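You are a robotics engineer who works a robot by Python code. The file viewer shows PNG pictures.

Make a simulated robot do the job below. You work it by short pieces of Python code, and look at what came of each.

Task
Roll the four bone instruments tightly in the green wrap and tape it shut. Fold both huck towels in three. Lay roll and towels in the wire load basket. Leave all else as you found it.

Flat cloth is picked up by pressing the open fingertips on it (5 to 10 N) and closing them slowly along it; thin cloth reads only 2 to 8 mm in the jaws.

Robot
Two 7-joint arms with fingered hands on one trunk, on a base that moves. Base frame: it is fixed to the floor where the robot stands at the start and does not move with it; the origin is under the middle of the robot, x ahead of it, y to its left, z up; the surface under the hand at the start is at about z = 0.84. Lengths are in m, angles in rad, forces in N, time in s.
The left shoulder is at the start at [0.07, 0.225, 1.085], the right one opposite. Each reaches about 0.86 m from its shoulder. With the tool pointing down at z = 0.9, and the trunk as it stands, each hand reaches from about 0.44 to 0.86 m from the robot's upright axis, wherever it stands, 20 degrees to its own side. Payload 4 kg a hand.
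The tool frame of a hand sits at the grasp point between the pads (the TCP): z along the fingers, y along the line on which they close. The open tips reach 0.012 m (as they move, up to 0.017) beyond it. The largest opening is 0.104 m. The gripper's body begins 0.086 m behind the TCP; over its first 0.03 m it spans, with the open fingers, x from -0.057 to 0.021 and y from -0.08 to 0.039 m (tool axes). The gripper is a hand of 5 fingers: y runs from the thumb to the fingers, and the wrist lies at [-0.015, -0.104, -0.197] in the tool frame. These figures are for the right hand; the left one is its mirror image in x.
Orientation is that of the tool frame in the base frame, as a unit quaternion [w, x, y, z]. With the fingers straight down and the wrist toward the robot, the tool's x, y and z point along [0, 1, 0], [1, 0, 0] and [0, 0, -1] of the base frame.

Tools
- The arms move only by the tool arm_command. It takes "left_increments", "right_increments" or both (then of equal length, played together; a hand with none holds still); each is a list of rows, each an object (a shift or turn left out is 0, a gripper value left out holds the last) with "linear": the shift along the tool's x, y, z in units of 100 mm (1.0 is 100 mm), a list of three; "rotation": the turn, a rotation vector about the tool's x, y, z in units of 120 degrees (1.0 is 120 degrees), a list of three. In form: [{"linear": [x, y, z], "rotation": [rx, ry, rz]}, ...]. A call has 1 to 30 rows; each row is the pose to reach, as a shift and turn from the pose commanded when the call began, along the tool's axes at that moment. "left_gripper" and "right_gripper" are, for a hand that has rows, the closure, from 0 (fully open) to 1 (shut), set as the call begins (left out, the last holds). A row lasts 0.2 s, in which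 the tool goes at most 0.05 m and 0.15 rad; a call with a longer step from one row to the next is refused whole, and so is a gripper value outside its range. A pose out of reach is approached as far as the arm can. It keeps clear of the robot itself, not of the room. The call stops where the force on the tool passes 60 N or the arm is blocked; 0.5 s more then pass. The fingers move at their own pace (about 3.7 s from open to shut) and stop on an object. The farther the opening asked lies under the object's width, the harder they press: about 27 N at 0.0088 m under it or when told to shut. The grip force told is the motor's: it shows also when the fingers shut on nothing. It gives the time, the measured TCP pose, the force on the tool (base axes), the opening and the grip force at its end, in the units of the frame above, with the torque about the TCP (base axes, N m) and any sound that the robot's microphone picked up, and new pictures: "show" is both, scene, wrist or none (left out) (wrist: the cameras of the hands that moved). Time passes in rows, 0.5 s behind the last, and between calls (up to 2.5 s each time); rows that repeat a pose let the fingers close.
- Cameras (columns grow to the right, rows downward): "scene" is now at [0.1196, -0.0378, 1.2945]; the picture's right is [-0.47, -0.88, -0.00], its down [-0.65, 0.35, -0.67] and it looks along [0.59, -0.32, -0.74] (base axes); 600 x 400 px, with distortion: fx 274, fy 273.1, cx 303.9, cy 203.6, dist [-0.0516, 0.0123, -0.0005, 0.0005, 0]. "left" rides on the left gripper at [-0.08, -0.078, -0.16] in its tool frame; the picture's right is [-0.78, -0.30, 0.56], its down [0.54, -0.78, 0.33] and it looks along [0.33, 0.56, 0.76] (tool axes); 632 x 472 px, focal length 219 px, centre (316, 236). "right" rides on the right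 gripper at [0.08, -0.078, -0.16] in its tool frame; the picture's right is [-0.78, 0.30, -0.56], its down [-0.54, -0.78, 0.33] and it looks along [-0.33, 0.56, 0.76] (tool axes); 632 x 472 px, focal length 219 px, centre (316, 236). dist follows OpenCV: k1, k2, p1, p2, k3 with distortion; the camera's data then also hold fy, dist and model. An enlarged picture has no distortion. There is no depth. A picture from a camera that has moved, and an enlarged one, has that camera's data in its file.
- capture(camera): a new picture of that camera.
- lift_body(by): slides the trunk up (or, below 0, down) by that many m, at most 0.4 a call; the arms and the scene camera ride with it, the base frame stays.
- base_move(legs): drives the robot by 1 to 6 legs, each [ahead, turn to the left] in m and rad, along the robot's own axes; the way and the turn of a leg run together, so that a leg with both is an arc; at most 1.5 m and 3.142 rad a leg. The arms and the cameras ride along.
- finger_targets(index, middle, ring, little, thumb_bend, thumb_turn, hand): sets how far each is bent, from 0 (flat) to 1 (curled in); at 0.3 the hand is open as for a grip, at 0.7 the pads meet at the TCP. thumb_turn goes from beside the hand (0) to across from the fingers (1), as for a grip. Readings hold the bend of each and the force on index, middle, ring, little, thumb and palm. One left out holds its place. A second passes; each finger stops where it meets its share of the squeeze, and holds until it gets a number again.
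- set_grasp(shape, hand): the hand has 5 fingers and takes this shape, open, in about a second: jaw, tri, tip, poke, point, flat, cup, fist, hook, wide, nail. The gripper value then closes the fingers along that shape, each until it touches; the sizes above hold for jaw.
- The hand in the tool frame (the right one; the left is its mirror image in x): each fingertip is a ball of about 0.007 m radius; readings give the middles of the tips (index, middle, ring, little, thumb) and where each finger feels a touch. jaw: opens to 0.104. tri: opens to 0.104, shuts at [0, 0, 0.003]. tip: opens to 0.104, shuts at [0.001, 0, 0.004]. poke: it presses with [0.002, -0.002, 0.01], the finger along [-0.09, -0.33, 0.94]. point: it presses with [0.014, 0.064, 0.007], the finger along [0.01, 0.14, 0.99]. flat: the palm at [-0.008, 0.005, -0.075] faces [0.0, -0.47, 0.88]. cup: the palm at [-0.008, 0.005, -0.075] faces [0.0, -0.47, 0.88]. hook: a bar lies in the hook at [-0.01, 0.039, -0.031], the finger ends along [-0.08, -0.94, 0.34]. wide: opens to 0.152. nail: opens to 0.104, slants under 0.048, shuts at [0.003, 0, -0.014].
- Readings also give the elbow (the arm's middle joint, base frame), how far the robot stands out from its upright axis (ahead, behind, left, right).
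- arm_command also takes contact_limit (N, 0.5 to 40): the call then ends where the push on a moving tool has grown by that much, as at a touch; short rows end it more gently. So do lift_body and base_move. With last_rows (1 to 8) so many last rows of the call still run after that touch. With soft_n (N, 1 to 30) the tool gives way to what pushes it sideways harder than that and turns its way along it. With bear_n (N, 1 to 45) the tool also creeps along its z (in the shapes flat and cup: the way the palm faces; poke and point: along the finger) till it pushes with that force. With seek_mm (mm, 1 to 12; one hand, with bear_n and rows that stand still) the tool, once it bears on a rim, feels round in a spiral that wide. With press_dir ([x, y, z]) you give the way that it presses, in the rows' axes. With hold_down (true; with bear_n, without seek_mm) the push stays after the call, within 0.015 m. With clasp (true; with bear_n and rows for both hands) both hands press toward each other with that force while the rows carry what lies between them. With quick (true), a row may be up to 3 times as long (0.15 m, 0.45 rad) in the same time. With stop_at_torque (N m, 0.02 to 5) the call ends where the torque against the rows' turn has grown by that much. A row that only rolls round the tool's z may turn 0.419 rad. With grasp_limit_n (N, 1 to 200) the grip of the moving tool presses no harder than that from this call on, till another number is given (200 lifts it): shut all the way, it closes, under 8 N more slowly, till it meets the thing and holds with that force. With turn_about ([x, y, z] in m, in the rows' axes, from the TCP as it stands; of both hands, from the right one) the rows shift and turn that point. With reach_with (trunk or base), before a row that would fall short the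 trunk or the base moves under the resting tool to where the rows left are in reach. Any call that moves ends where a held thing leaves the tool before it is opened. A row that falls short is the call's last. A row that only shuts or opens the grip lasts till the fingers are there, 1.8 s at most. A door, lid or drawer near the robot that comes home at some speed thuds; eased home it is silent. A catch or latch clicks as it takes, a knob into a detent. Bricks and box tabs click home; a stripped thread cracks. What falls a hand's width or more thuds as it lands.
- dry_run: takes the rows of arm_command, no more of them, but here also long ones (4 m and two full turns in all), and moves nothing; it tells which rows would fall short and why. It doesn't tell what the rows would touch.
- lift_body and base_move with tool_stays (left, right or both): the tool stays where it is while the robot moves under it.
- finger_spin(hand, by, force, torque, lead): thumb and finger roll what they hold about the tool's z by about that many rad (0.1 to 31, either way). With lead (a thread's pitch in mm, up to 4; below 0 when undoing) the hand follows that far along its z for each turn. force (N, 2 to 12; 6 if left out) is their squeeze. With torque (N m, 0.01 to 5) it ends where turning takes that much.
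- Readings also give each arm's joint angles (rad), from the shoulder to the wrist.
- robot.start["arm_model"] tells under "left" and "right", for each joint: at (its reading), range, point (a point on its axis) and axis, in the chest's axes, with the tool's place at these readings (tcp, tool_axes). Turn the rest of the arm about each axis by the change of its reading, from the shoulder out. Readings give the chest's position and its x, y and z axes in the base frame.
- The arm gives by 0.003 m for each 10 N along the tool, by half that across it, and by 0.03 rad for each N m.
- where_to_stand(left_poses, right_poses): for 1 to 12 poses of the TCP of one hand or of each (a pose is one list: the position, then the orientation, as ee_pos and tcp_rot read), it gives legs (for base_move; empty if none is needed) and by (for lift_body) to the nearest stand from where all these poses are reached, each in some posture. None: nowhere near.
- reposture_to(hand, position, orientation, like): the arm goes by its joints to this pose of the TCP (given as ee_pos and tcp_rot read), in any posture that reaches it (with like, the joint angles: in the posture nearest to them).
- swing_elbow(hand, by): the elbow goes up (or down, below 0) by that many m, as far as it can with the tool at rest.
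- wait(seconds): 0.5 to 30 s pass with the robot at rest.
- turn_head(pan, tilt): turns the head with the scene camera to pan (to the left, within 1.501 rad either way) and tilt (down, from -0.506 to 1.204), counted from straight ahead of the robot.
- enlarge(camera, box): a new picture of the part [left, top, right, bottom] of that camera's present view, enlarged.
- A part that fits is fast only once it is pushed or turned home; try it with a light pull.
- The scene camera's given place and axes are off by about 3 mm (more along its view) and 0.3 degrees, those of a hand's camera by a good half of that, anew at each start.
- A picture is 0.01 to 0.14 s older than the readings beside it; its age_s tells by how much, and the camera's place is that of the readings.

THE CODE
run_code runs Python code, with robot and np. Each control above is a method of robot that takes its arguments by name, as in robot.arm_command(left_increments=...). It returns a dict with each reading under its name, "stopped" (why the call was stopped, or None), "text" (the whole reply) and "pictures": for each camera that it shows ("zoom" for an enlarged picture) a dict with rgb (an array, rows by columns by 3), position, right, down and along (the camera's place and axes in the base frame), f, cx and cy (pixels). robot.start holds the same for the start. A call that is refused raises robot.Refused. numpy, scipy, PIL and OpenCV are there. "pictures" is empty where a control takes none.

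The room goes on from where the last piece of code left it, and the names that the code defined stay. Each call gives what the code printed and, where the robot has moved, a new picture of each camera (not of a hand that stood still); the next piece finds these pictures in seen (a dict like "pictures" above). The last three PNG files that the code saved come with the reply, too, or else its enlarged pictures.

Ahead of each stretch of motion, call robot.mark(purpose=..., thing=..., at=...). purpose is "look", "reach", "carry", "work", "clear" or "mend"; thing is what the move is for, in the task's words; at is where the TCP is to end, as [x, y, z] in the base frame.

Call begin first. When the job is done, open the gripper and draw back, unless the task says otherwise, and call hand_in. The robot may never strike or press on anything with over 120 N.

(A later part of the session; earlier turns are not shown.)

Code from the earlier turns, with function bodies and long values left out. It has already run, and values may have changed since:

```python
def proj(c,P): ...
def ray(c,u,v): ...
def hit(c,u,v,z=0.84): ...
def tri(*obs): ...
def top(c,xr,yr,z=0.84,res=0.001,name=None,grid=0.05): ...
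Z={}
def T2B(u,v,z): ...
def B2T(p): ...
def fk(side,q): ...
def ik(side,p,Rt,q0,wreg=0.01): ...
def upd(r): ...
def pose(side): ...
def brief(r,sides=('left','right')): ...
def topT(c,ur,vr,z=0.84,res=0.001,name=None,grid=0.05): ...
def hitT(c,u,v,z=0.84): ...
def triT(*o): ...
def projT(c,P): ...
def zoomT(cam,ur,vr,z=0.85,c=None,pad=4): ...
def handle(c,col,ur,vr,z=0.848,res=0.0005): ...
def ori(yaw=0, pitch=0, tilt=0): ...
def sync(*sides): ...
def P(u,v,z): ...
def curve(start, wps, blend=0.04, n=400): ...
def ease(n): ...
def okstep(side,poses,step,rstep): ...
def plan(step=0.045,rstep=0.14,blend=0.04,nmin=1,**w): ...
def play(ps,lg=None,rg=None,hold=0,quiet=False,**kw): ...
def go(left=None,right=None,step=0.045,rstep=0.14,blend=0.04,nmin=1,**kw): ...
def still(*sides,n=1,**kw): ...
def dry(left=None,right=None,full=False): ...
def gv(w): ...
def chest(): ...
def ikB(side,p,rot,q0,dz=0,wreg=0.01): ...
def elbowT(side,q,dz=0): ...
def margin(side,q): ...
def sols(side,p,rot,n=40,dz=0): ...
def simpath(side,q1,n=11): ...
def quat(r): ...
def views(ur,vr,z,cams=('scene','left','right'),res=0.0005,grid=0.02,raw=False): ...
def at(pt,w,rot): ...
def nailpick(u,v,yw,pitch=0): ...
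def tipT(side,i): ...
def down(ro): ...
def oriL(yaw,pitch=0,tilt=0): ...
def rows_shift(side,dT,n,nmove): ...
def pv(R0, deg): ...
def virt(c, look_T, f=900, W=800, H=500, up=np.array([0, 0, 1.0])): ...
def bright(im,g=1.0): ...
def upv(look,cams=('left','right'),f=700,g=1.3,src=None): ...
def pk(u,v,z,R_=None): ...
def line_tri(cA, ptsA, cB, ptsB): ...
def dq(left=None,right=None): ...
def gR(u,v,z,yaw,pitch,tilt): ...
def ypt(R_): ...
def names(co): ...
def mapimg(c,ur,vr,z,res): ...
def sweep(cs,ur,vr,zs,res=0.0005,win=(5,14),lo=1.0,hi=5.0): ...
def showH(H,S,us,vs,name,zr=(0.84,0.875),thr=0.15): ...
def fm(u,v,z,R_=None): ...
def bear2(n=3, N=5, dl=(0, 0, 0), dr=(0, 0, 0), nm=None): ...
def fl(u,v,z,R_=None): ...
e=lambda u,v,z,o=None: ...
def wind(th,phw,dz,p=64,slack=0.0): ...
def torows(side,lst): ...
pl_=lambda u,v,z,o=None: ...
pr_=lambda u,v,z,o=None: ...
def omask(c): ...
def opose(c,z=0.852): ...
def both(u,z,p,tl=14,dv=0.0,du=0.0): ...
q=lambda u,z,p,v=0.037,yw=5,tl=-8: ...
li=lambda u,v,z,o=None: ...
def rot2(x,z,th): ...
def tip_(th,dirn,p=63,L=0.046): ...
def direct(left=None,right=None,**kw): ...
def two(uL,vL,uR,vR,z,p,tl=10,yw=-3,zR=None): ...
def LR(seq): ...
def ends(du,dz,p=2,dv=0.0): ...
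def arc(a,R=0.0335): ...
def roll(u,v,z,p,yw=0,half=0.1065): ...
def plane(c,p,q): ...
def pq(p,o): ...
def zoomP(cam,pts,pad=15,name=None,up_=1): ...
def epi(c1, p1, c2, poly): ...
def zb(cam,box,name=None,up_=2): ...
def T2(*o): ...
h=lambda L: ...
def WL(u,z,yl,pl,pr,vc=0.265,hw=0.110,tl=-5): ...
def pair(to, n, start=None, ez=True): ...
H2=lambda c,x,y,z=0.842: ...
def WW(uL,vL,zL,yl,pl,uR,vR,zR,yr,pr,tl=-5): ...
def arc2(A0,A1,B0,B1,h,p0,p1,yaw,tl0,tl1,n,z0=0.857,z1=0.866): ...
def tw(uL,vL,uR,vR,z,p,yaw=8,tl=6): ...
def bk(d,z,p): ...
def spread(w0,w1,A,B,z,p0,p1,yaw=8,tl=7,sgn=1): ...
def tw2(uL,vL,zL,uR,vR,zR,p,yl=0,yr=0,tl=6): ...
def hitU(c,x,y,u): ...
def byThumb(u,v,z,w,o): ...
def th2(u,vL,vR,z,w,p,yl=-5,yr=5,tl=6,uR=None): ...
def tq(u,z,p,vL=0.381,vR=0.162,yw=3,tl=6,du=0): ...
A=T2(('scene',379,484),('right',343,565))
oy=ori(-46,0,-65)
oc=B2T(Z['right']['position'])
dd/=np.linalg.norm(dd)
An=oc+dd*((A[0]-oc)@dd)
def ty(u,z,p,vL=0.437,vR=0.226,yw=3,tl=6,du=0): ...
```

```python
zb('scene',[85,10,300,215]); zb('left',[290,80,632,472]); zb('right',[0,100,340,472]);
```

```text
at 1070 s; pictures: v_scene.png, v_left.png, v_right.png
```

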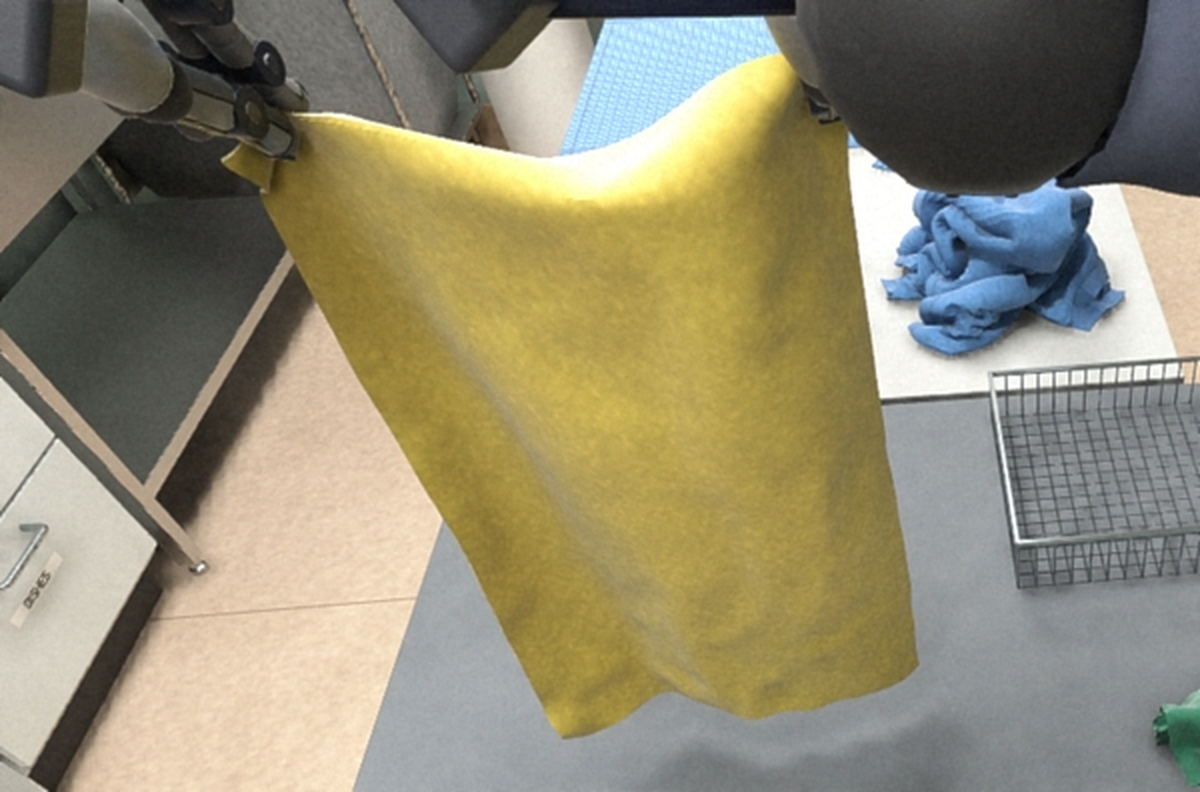

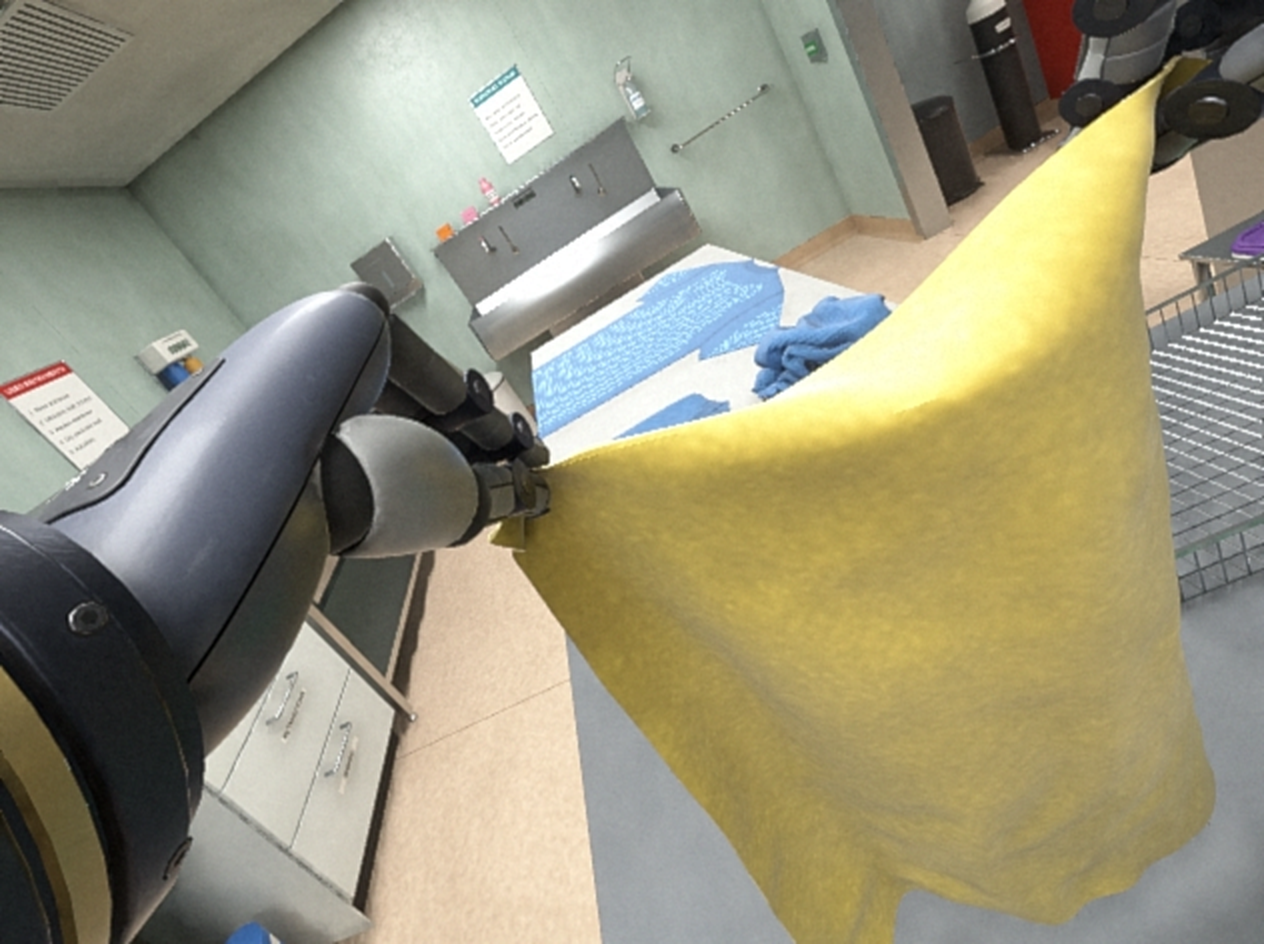

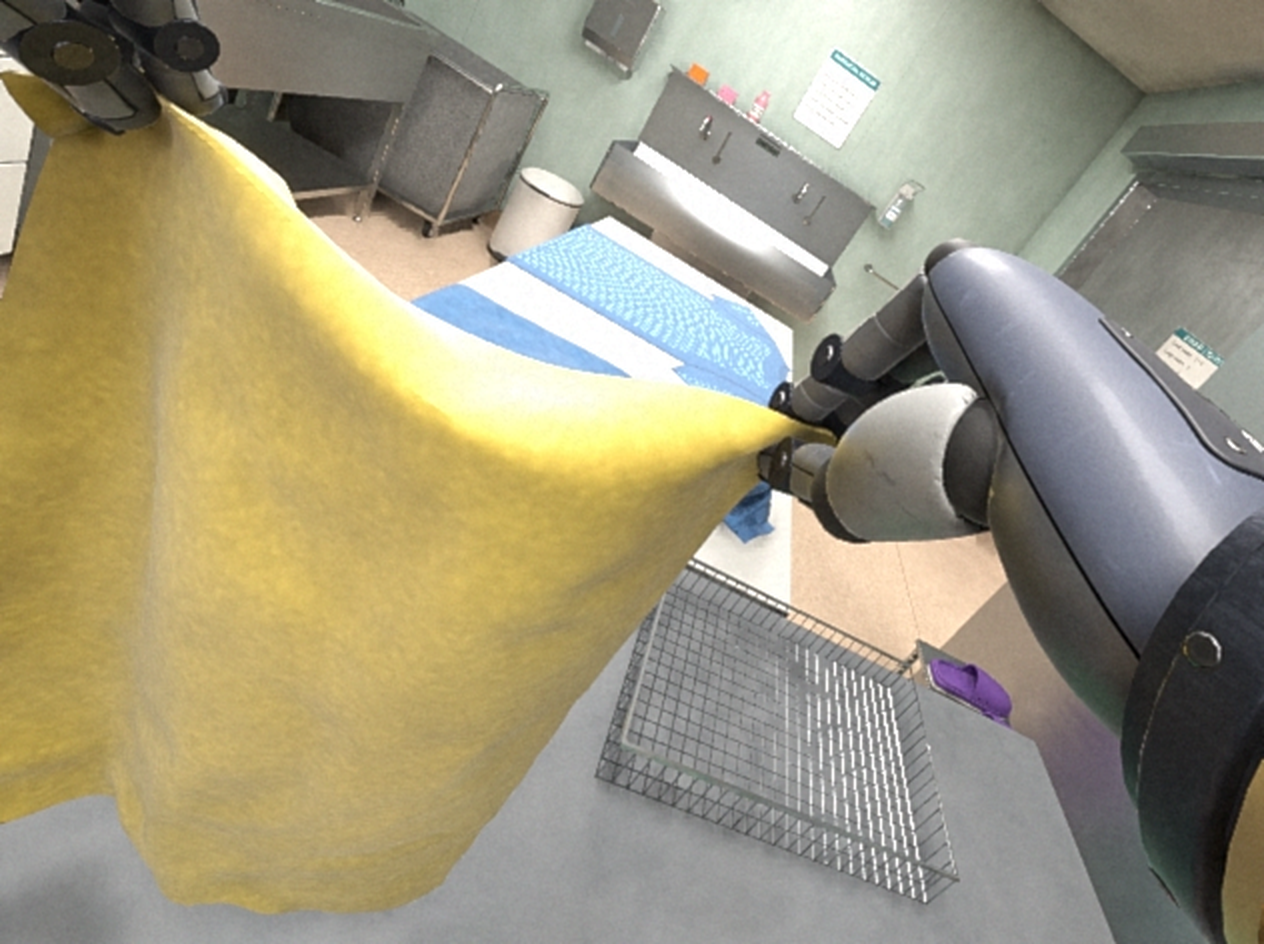

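```python
print('BR',T2(('scene',918,663),('left',1213,815),('right',443,885)))
print('mid',T2(('scene',750,718),('left',1060,923),('right',180,903)))
print('notch',T2(('scene',668,692),('left',905,890),('right',108,795)))
print('BL',H2('scene',562,738,0.90),H2('scene',562,738,0.88))
def ty(u,z,p,vL=0.444,vR=0.222,yw=3,tl=6,du=0): return (P(u+du,vL,z),ori(-yw,p,tl)),(P(u-du,vR,z),ori(yw,p,-tl))
l1=[ty(0.545,1.245,38),ty(0.595,1.20,38),ty(0.70,1.10,38)]
l2=[ty(0.80,1.0,40),ty(0.825,0.968,42),ty(0.78,0.935,44),ty(0.725,0.89,45),ty(0.705,0.866,45)]
print(dq(**LR(l1))); print(dq(**LR(l1+l2)))
```

```text
BR (array([0.6028, 0.2277, 0.87  ]), array([0.0087, 0.0155, 0.0068]))
mid (array([0.5664, 0.3422, 0.8792]), array([0.0008, 0.0015, 0.0016]))
notch (array([0.5984, 0.406 , 0.8764]), array([0.0044, 0.0016, 0.0038]))
BL [0.5472 0.4594 0.9   ] [0.5631 0.4692 0.88  ]
every row is in reach
every row is in reach
at 1070 s; pictures: scene
```

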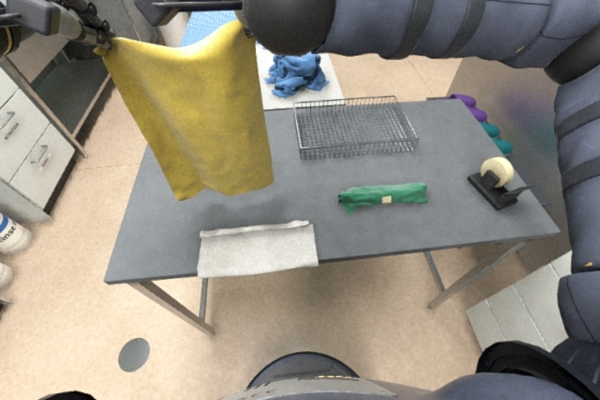

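```python
l1=[ty(0.522,1.258,36),ty(0.525,1.238,36),ty(0.595,1.212,38),ty(0.705,1.106,38),ty(0.795,1.014,40)]
d=dq(**LR(l1)); print(d)
if 'every' in d:
    robot.mark(purpose='work',thing='yellow huck towel',at=P(0.795,0.333,1.014).tolist())
    go(**LR(l1),step=0.024,blend=0.025)
    zb('scene',[150,80,310,225]); topT(Z['scene'],(0.48,0.88),(0.14,0.54),z=0.843,res=0.0005,name='v_top.png',grid=0.02)
```

```text
every row is in reach
t 1075.0 stopped None
  left T [0.7945 0.445  1.0133] F [-2.9, 1.0, 1.8] w 0.0 g 23.5 ff [0.1, 0.0, 0.0, 0.0, 0.1, 0.0] q [0.915, 0.597, -0.831, 1.23, 0.267, -0.428, 0.791]
  right T [0.796  0.2211 1.0145] F [-2.2, -0.1, -1.6] w 0.0 g 22.3 ff [0.1, 0.0, 0.1, 0.1, 0.0, 0.1] q [1.381, 0.117, -1.721, 0.986, -0.005, -0.721, 1.768]
at 1075 s; pictures: scene, right, left, v_scene.png, v_top.png
```

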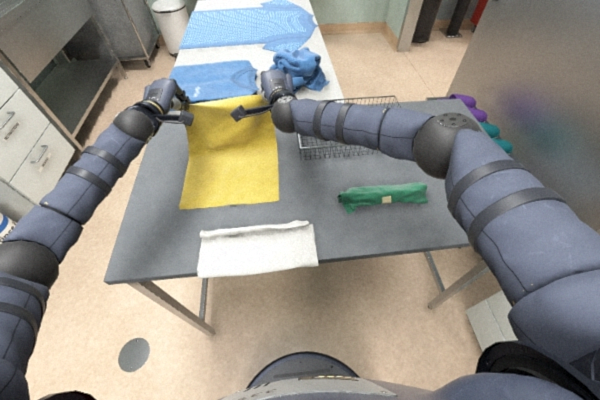

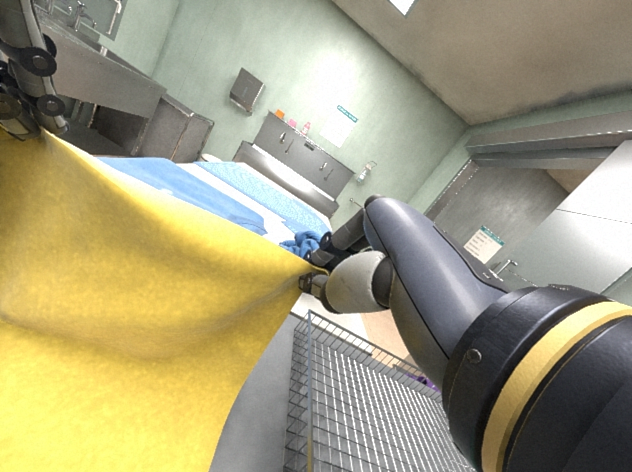

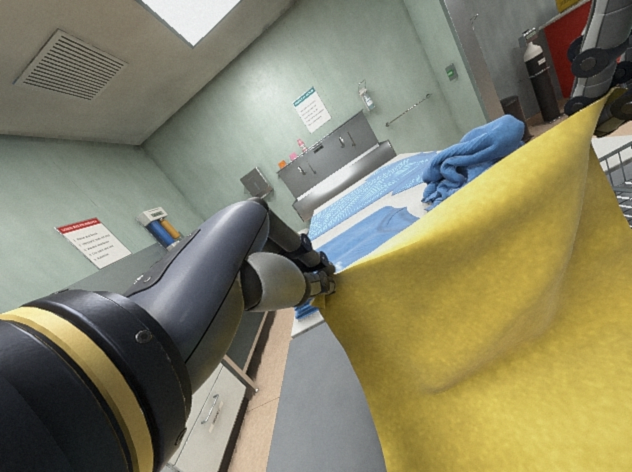

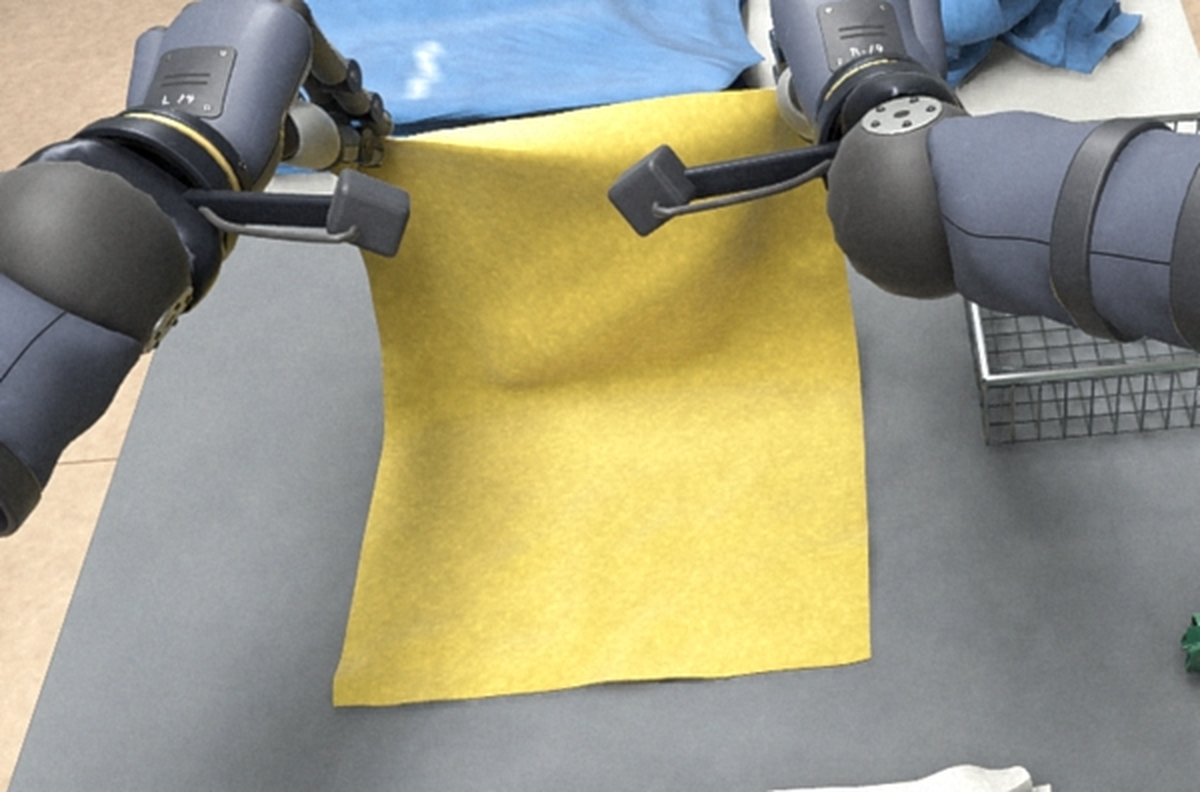

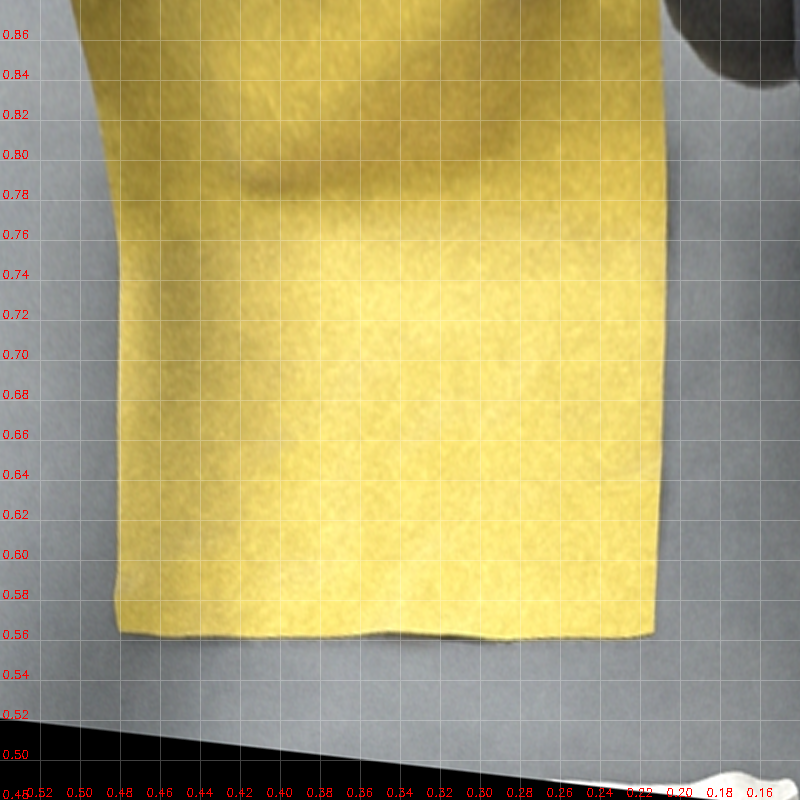

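```python
l2=[ty(0.830,0.966,44,vL=0.447,vR=0.225),ty(0.80,0.932,45,vL=0.449,vR=0.226,du=0.002),ty(0.755,0.892,46,vL=0.450,vR=0.228,du=0.004),ty(0.730,0.866,46,vL=0.451,vR=0.229,du=0.005)]
d=dq(**LR(l2)); print(d)
if 'every' in d:
    robot.mark(purpose='work',thing='yellow huck towel',at=P(0.73,0.34,0.866).tolist())
    go(**LR(l2),step=0.013,blend=0.015)
    zb('scene',[160,110,305,225]); topT(Z['scene'],(0.52,0.90),(0.15,0.54),z=0.85,res=0.0005,name='v_top.png',grid=0.02)
```

```text
every row is in reach
t 1079.1 stopped None
  left T [0.7354 0.4506 0.8657] F [-1.4, 0.7, 2.1] w 0.0 g 24.3 ff [0.0, 0.0, 0.0, 0.0, 0.0, 0.0] q [0.438, 0.358, -0.342, 1.155, -0.152, -0.049, 0.689]
  right T [0.7251 0.2285 0.866 ] F [-1.6, -0.5, 0.6] w 0.0 g 21.7 ff [0.0, 0.1, 0.1, 0.0, 0.0, 0.0] q [1.026, 0.099, -1.702, 0.965, -0.611, -0.859, 2.126]
at 1079 s; pictures: scene, right, left, v_scene.png, v_top.png
```

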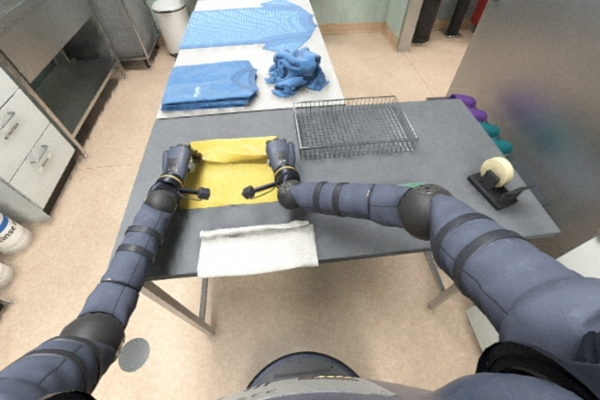

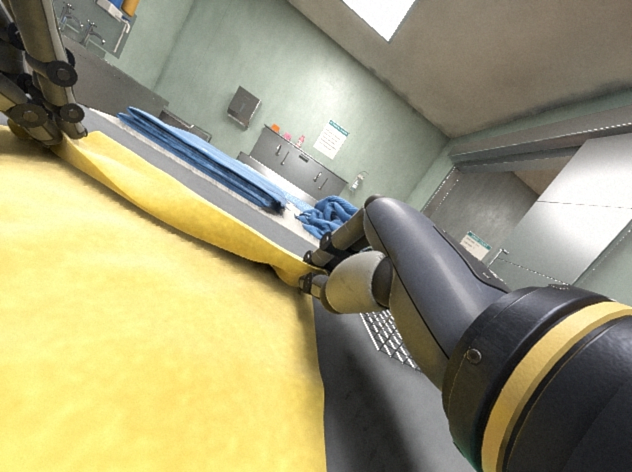

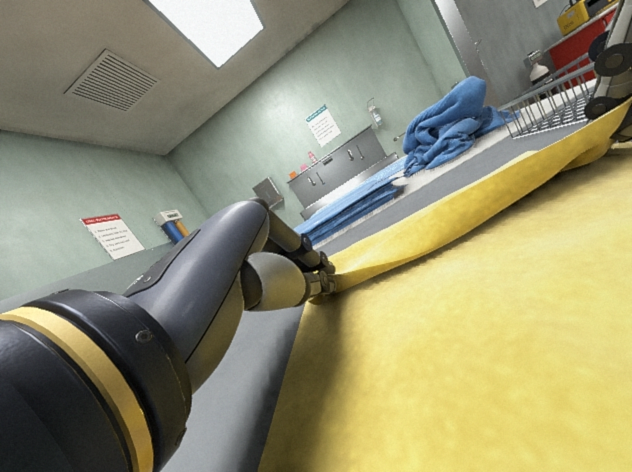

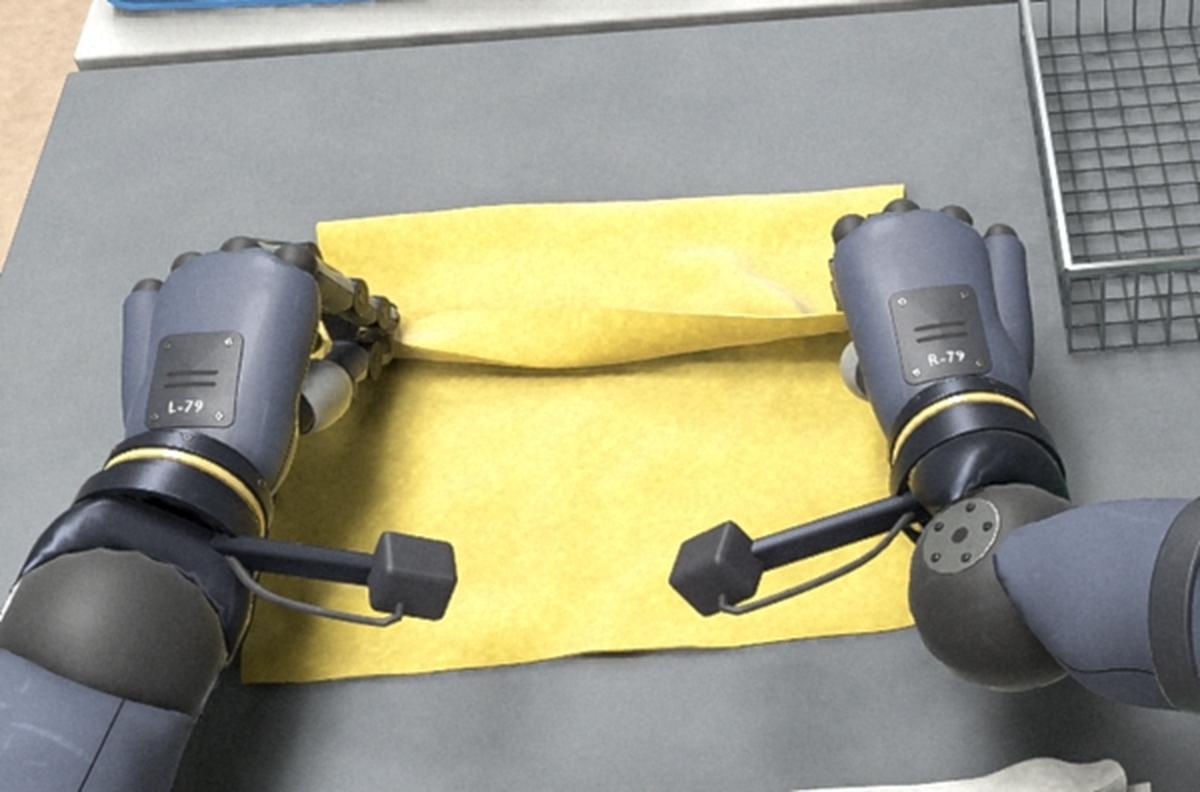

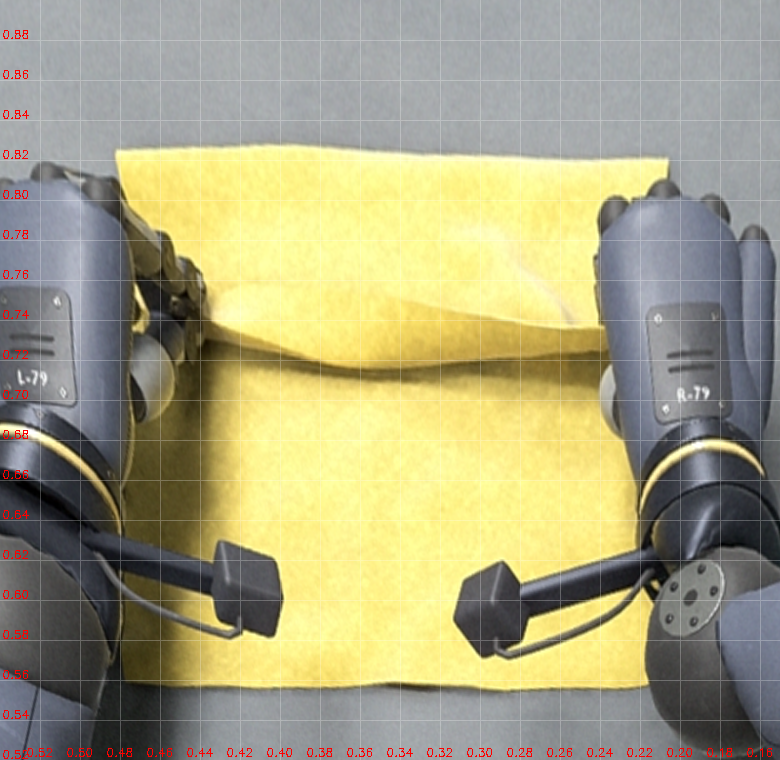

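```python
k=dict(vL=0.451,vR=0.229,du=0.005)
robot.mark(purpose='work',thing='yellow huck towel',at=P(0.746,0.34,0.868).tolist())
direct(**LR([ty(0.736,0.870,46,**k),ty(0.743,0.871,46,**k),ty(0.747,0.868,46,**k)]))
robot.mark(purpose='clear',thing='yellow huck towel',at=P(0.675,0.34,0.91).tolist())
s=[ty(0.747,0.869,46,**k),ty(0.745,0.870,46,**k),ty(0.740,0.871,46,**k),ty(0.730,0.871,45,**k),ty(0.716,0.872,43,**k),ty(0.700,0.876,38,**k),ty(0.686,0.886,31,**k),ty(0.677,0.898,24,**k),ty(0.672,0.908,17,**k),ty(0.67,0.912,12,**k)]
direct(**LR(s),lg=gv(0.016),rg=gv(0.016))
robot.mark(purpose='reach',thing='yellow huck towel',at=P(0.815,0.34,0.912).tolist())
r=upd(robot.base_move(legs=[[0.142,0.0]])); sync(); brief(r); print(r['robot x, y, heading'],B2T(np.array(r['robot x, y, heading'][:2]+[0])))
views((0.52,0.88),(0.16,0.53),0.85,cams=('scene',),res=0.0005)
```

```text
t 1080.2 stopped None
  left T [0.7526 0.4509 0.8686] F [-1.4, -0.2, 2.2] w 0.0 g 24.3 ff [0.0, 0.0, 0.0, 0.0, 0.0, 0.0] q [0.511, 0.365, -0.393, 1.073, -0.126, -0.031, 0.703]
  right T [0.7419 0.2298 0.8684] F [-3.5, -0.3, 0.6] w 0.0 g 21.7 ff [0.0, 0.2, 0.0, 0.1, 0.0, 0.0] q [1.033, 0.054, -1.688, 0.864, -0.618, -0.808, 2.145]
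t 1082.8 stopped None
  left T [0.6739 0.4506 0.9119] F [-1.0, -0.5, -0.3] w 0.016 g 0.0 ff [0.0, 0.1, 0.0, 0.0, 0.1, 0.0] q [0.763, 0.731, -0.815, 1.504, 0.618, -0.862, 0.627]
  right T [0.665  0.2279 0.9112] F [-1.0, -0.7, -2.3] w 0.0168 g 0.1 ff [0.0, 0.1, 0.0, 0.0, 0.0, 0.1] q [1.265, 0.23, -1.621, 1.328, 0.466, -0.981, 1.429]
t 1084.2 stopped None
  left T [0.809  0.4505 0.9132] F [-2.8, -0.8, -0.2] w 0.016 g 0.0 ff [0.0, 0.0, 0.0, 0.0, 0.0, 0.0] q [0.764, 0.73, -0.815, 1.501, 0.62, -0.862, 0.623]
  right T [0.7999 0.228  0.9132] F [-1.0, 0.1, -1.8] w 0.0168 g 0.1 ff [0.0, 0.0, 0.1, 0.1, 0.0, 0.0] q [1.265, 0.23, -1.621, 1.328, 0.464, -0.981, 1.431]
[0.1812, 0.16, -0.274] [0.1329 0.2019 0.    ]
at 1084 s; pictures: scene, right, left, v_scene.png
```

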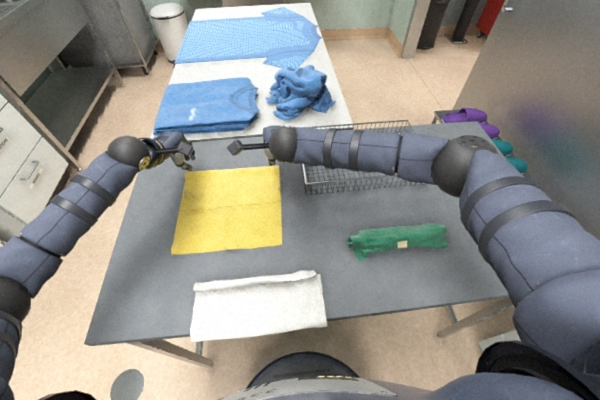

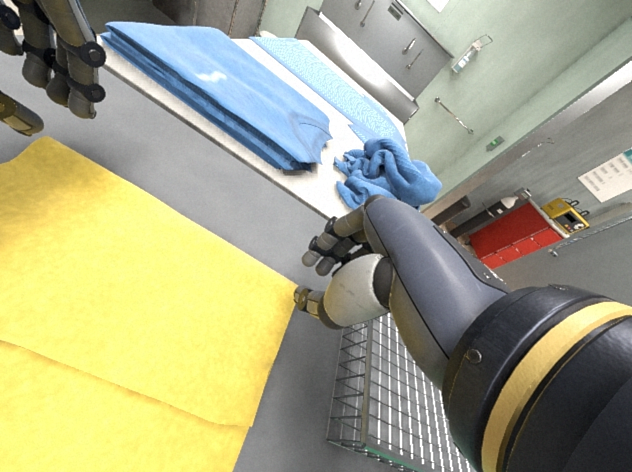

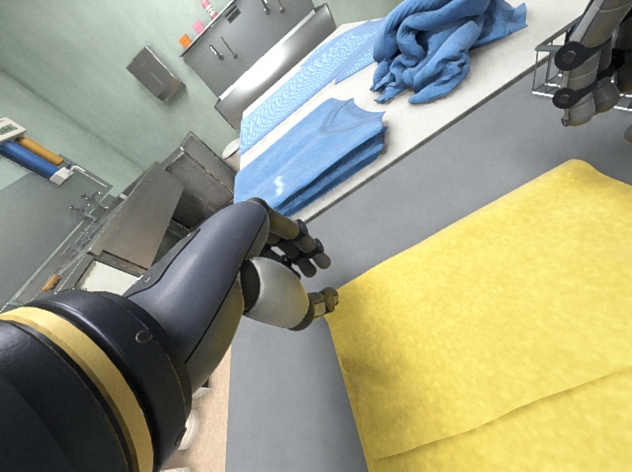

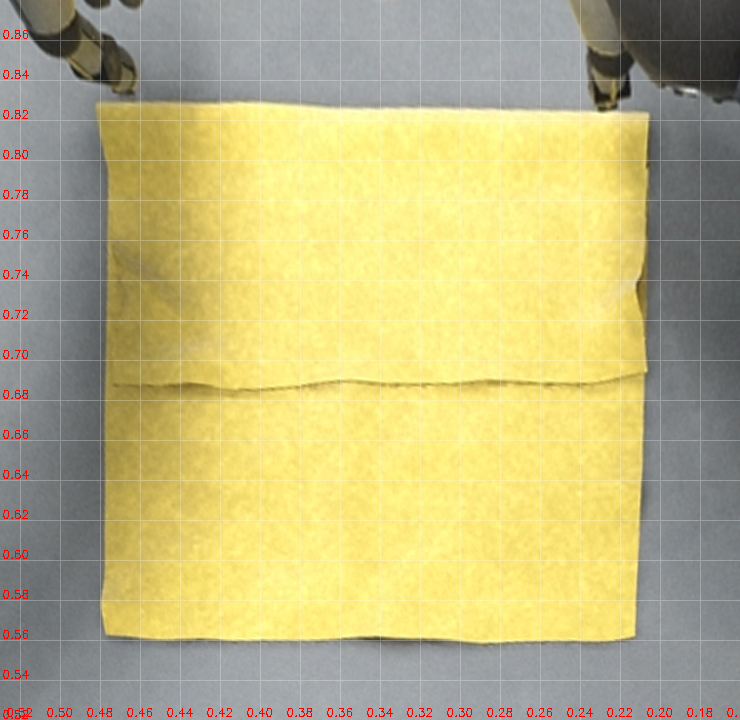

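```python
k=dict(vL=0.456,vR=0.229,du=0.0025,yw=0,tl=4)
s=[ty(0.814,0.885,0,**k),ty(0.8135,0.858,-3,**k)]
d=dq(**LR(s)); print(d)
if 'every' in d:
    robot.mark(purpose='reach',thing='yellow huck towel',at=P(0.8135,0.342,0.855).tolist())
    go(**LR(s),step=0.013,lg=gv(0.026),rg=gv(0.026))
    still('left','right',n=4,bear_n=6)
    print([tipT(s_,i).round(4) for s_ in ('left','right') for i in (0,1,4)])
    zb('left',[280,210,420,340]); zb('right',[210,210,350,340]);
```

```text
every row is in reach
t 1086.2 stopped None
  left T [0.8183 0.4561 0.8557] F [-1.3, 0.4, -0.1] w 0.0248 g 0.0 ff [0.1, 0.0, 0.0, 0.0, 0.0, 0.0] q [0.878, 0.578, -0.874, 1.182, 0.75, -1.018, 0.49]
  right T [0.8132 0.2291 0.8566] F [-1.3, 0.0, 1.6] w 0.0256 g 0.0 ff [0.0, 0.1, 0.0, 0.0, 0.0, 0.1] q [1.234, 0.044, -1.571, 0.904, 0.813, -0.967, 1.108]
t 1087.4 stopped None
  left T [0.8159 0.4551 0.8527] F [-1.9, -0.3, 6.9] w 0.0252 g 0.1 ff [0.3, 3.7, 0.0, 0.1, 0.0, 0.1] q [0.86, 0.583, -0.873, 1.197, 0.735, -0.998, 0.504]
  right T [0.8101 0.2286 0.8545] F [0.4, 0.3, 2.5] w 0.0268 g 0.0 ff [0.0, 0.0, 0.1, 0.0, 0.0, 0.0] q [1.227, 0.047, -1.574, 0.916, 0.803, -0.967, 1.122]
[array([0.8361, 0.4493, 0.8479]), array([0.8351, 0.4654, 0.8475]), array([0.7954, 0.4551, 0.8509]), array([0.83  , 0.2347, 0.8496]), array([0.829 , 0.2176, 0.85  ]), array([0.7887, 0.2289, 0.8525])]
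at 1087 s; pictures: scene, right, left, v_left.png, v_right.png
```

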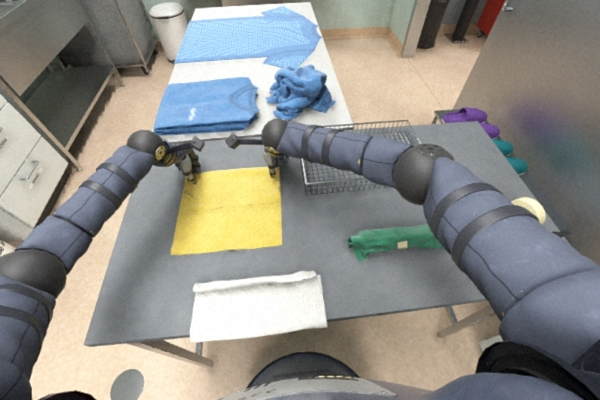

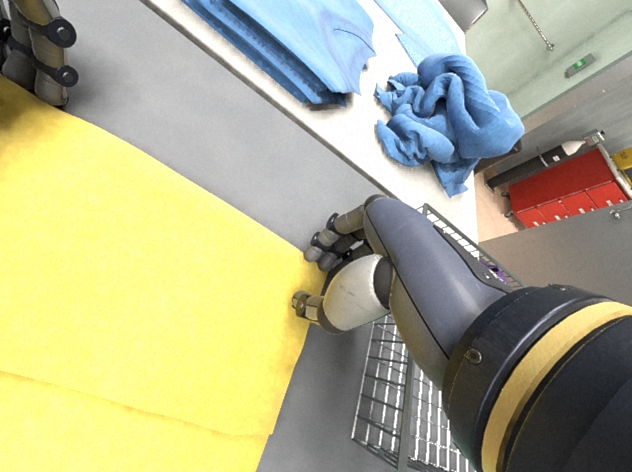

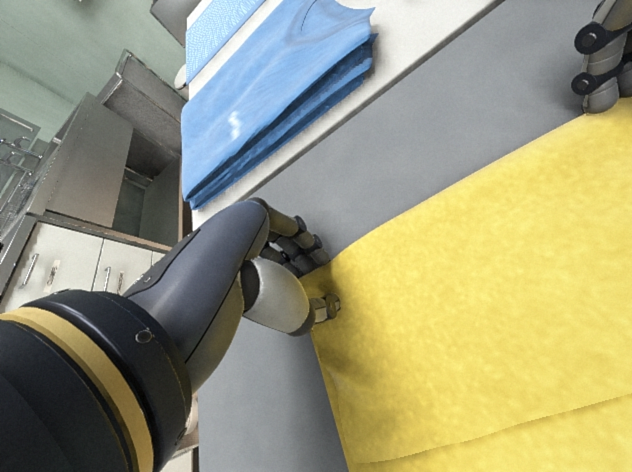

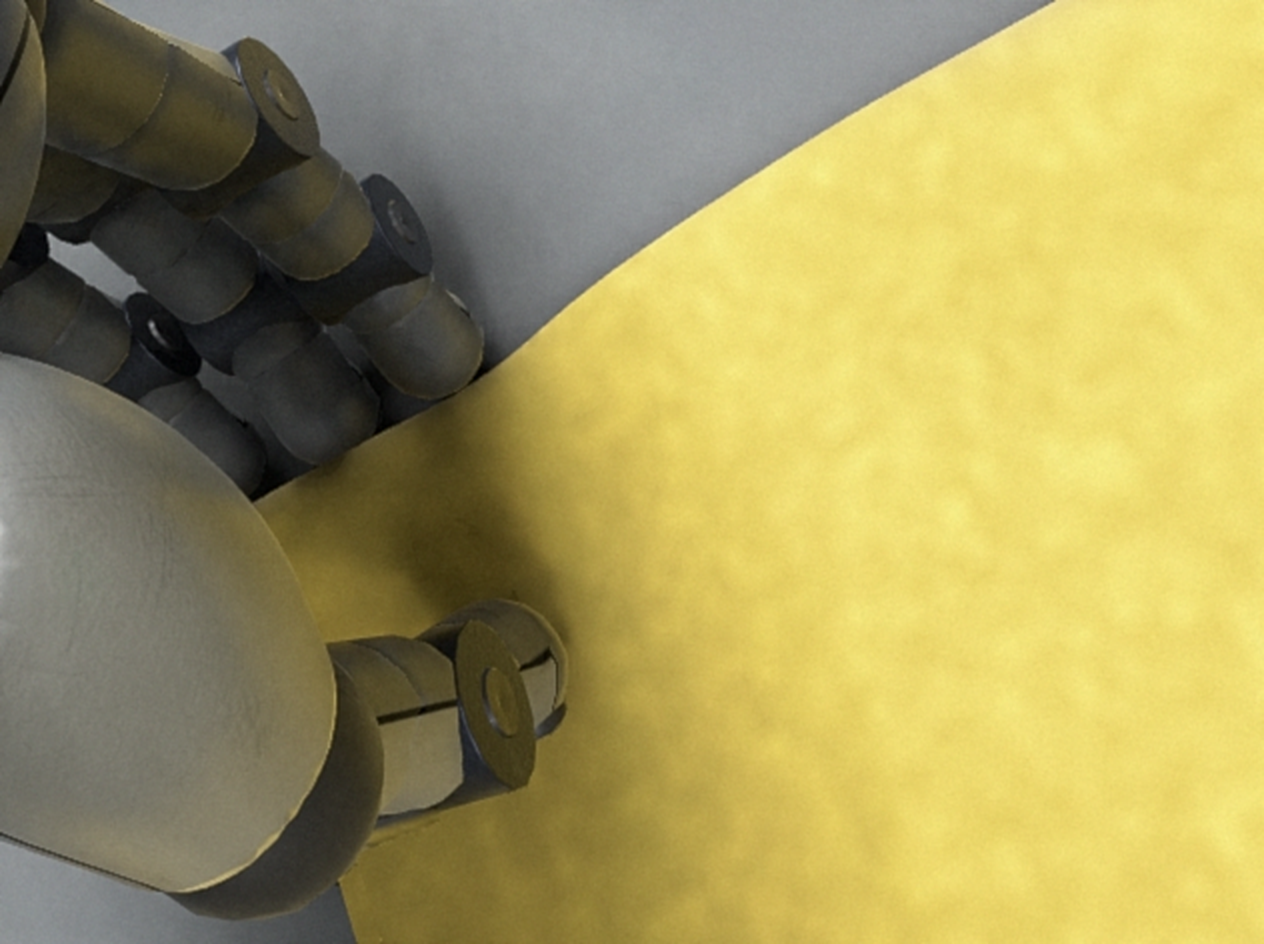

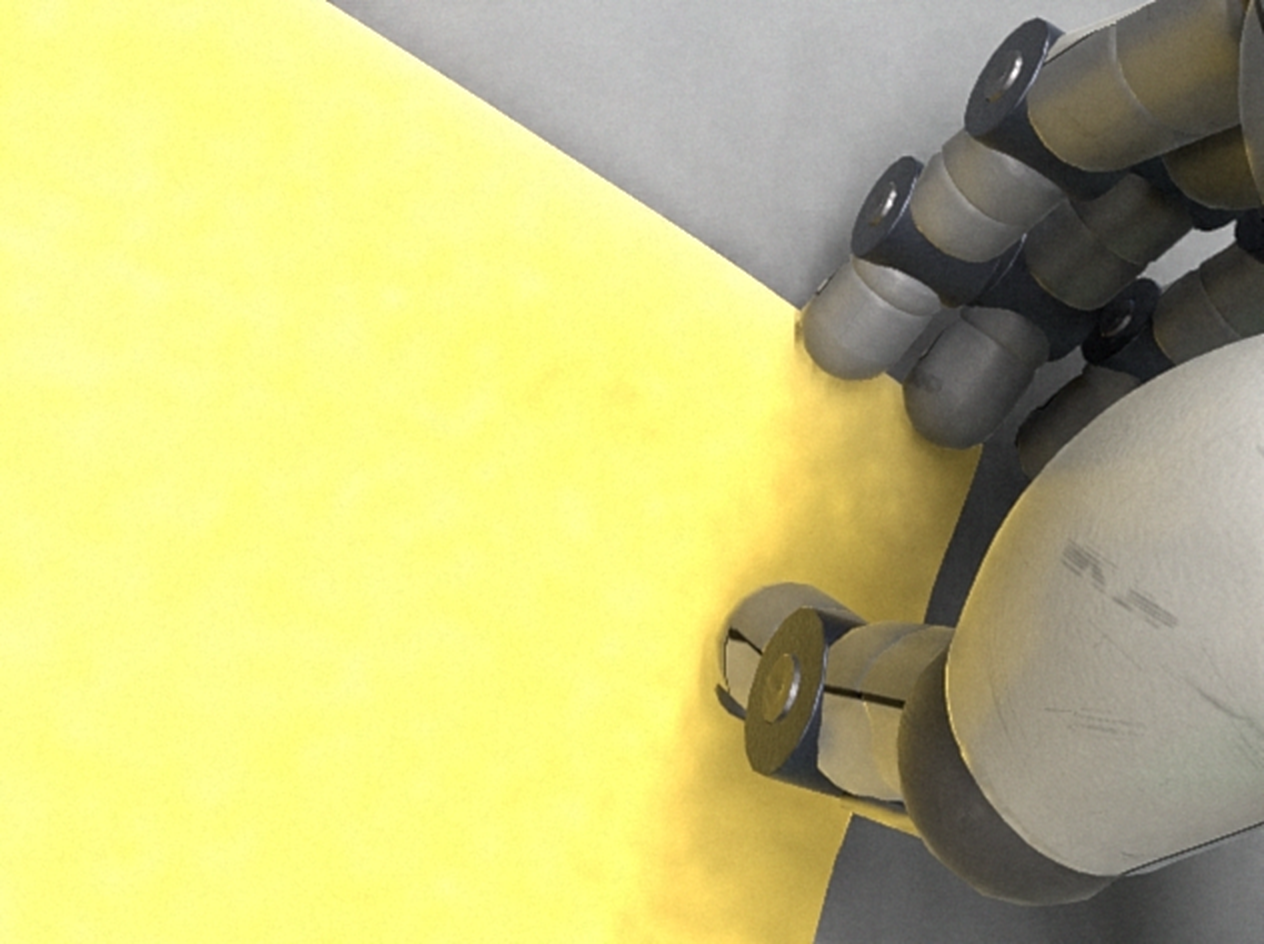

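```python
sync()
o=ori(0,-3,-4)
robot.mark(purpose='reach',thing='yellow huck towel',at=P(0.820,0.230,0.854).tolist())
direct(right=[(P(0.811,0.229,0.862),o),(P(0.817,0.230,0.866),o),(P(0.822,0.230,0.863),o),(P(0.821,0.230,0.856),o),(P(0.820,0.230,0.853),o)])
zb('right',[210,210,350,340]); print([tipT('right',i).round(4) for i in (0,1,4)])
```

```text
t 1088.9 stopped None
  left T [0.8158 0.4552 0.8534] F [-2.5, -0.1, 7.5] w 0.0248 g 0.0 ff [0.0, 6.2, 0.1, 0.0, 0.0, 0.0] q [0.86, 0.585, -0.873, 1.201, 0.731, -0.998, 0.506]
  right T [0.8203 0.2306 0.8537] F [-0.3, -0.3, 3.0] w 0.0264 g 0.1 ff [0.0, 2.6, 0.0, 0.1, 0.0, 0.0] q [1.225, 0.009, -1.559, 0.833, 0.812, -0.946, 1.084]
[array([0.8402, 0.2366, 0.8488]), array([0.8399, 0.2199, 0.8479]), array([0.7989, 0.2311, 0.8517])]
at 1089 s; pictures: scene, right, v_right.png
```

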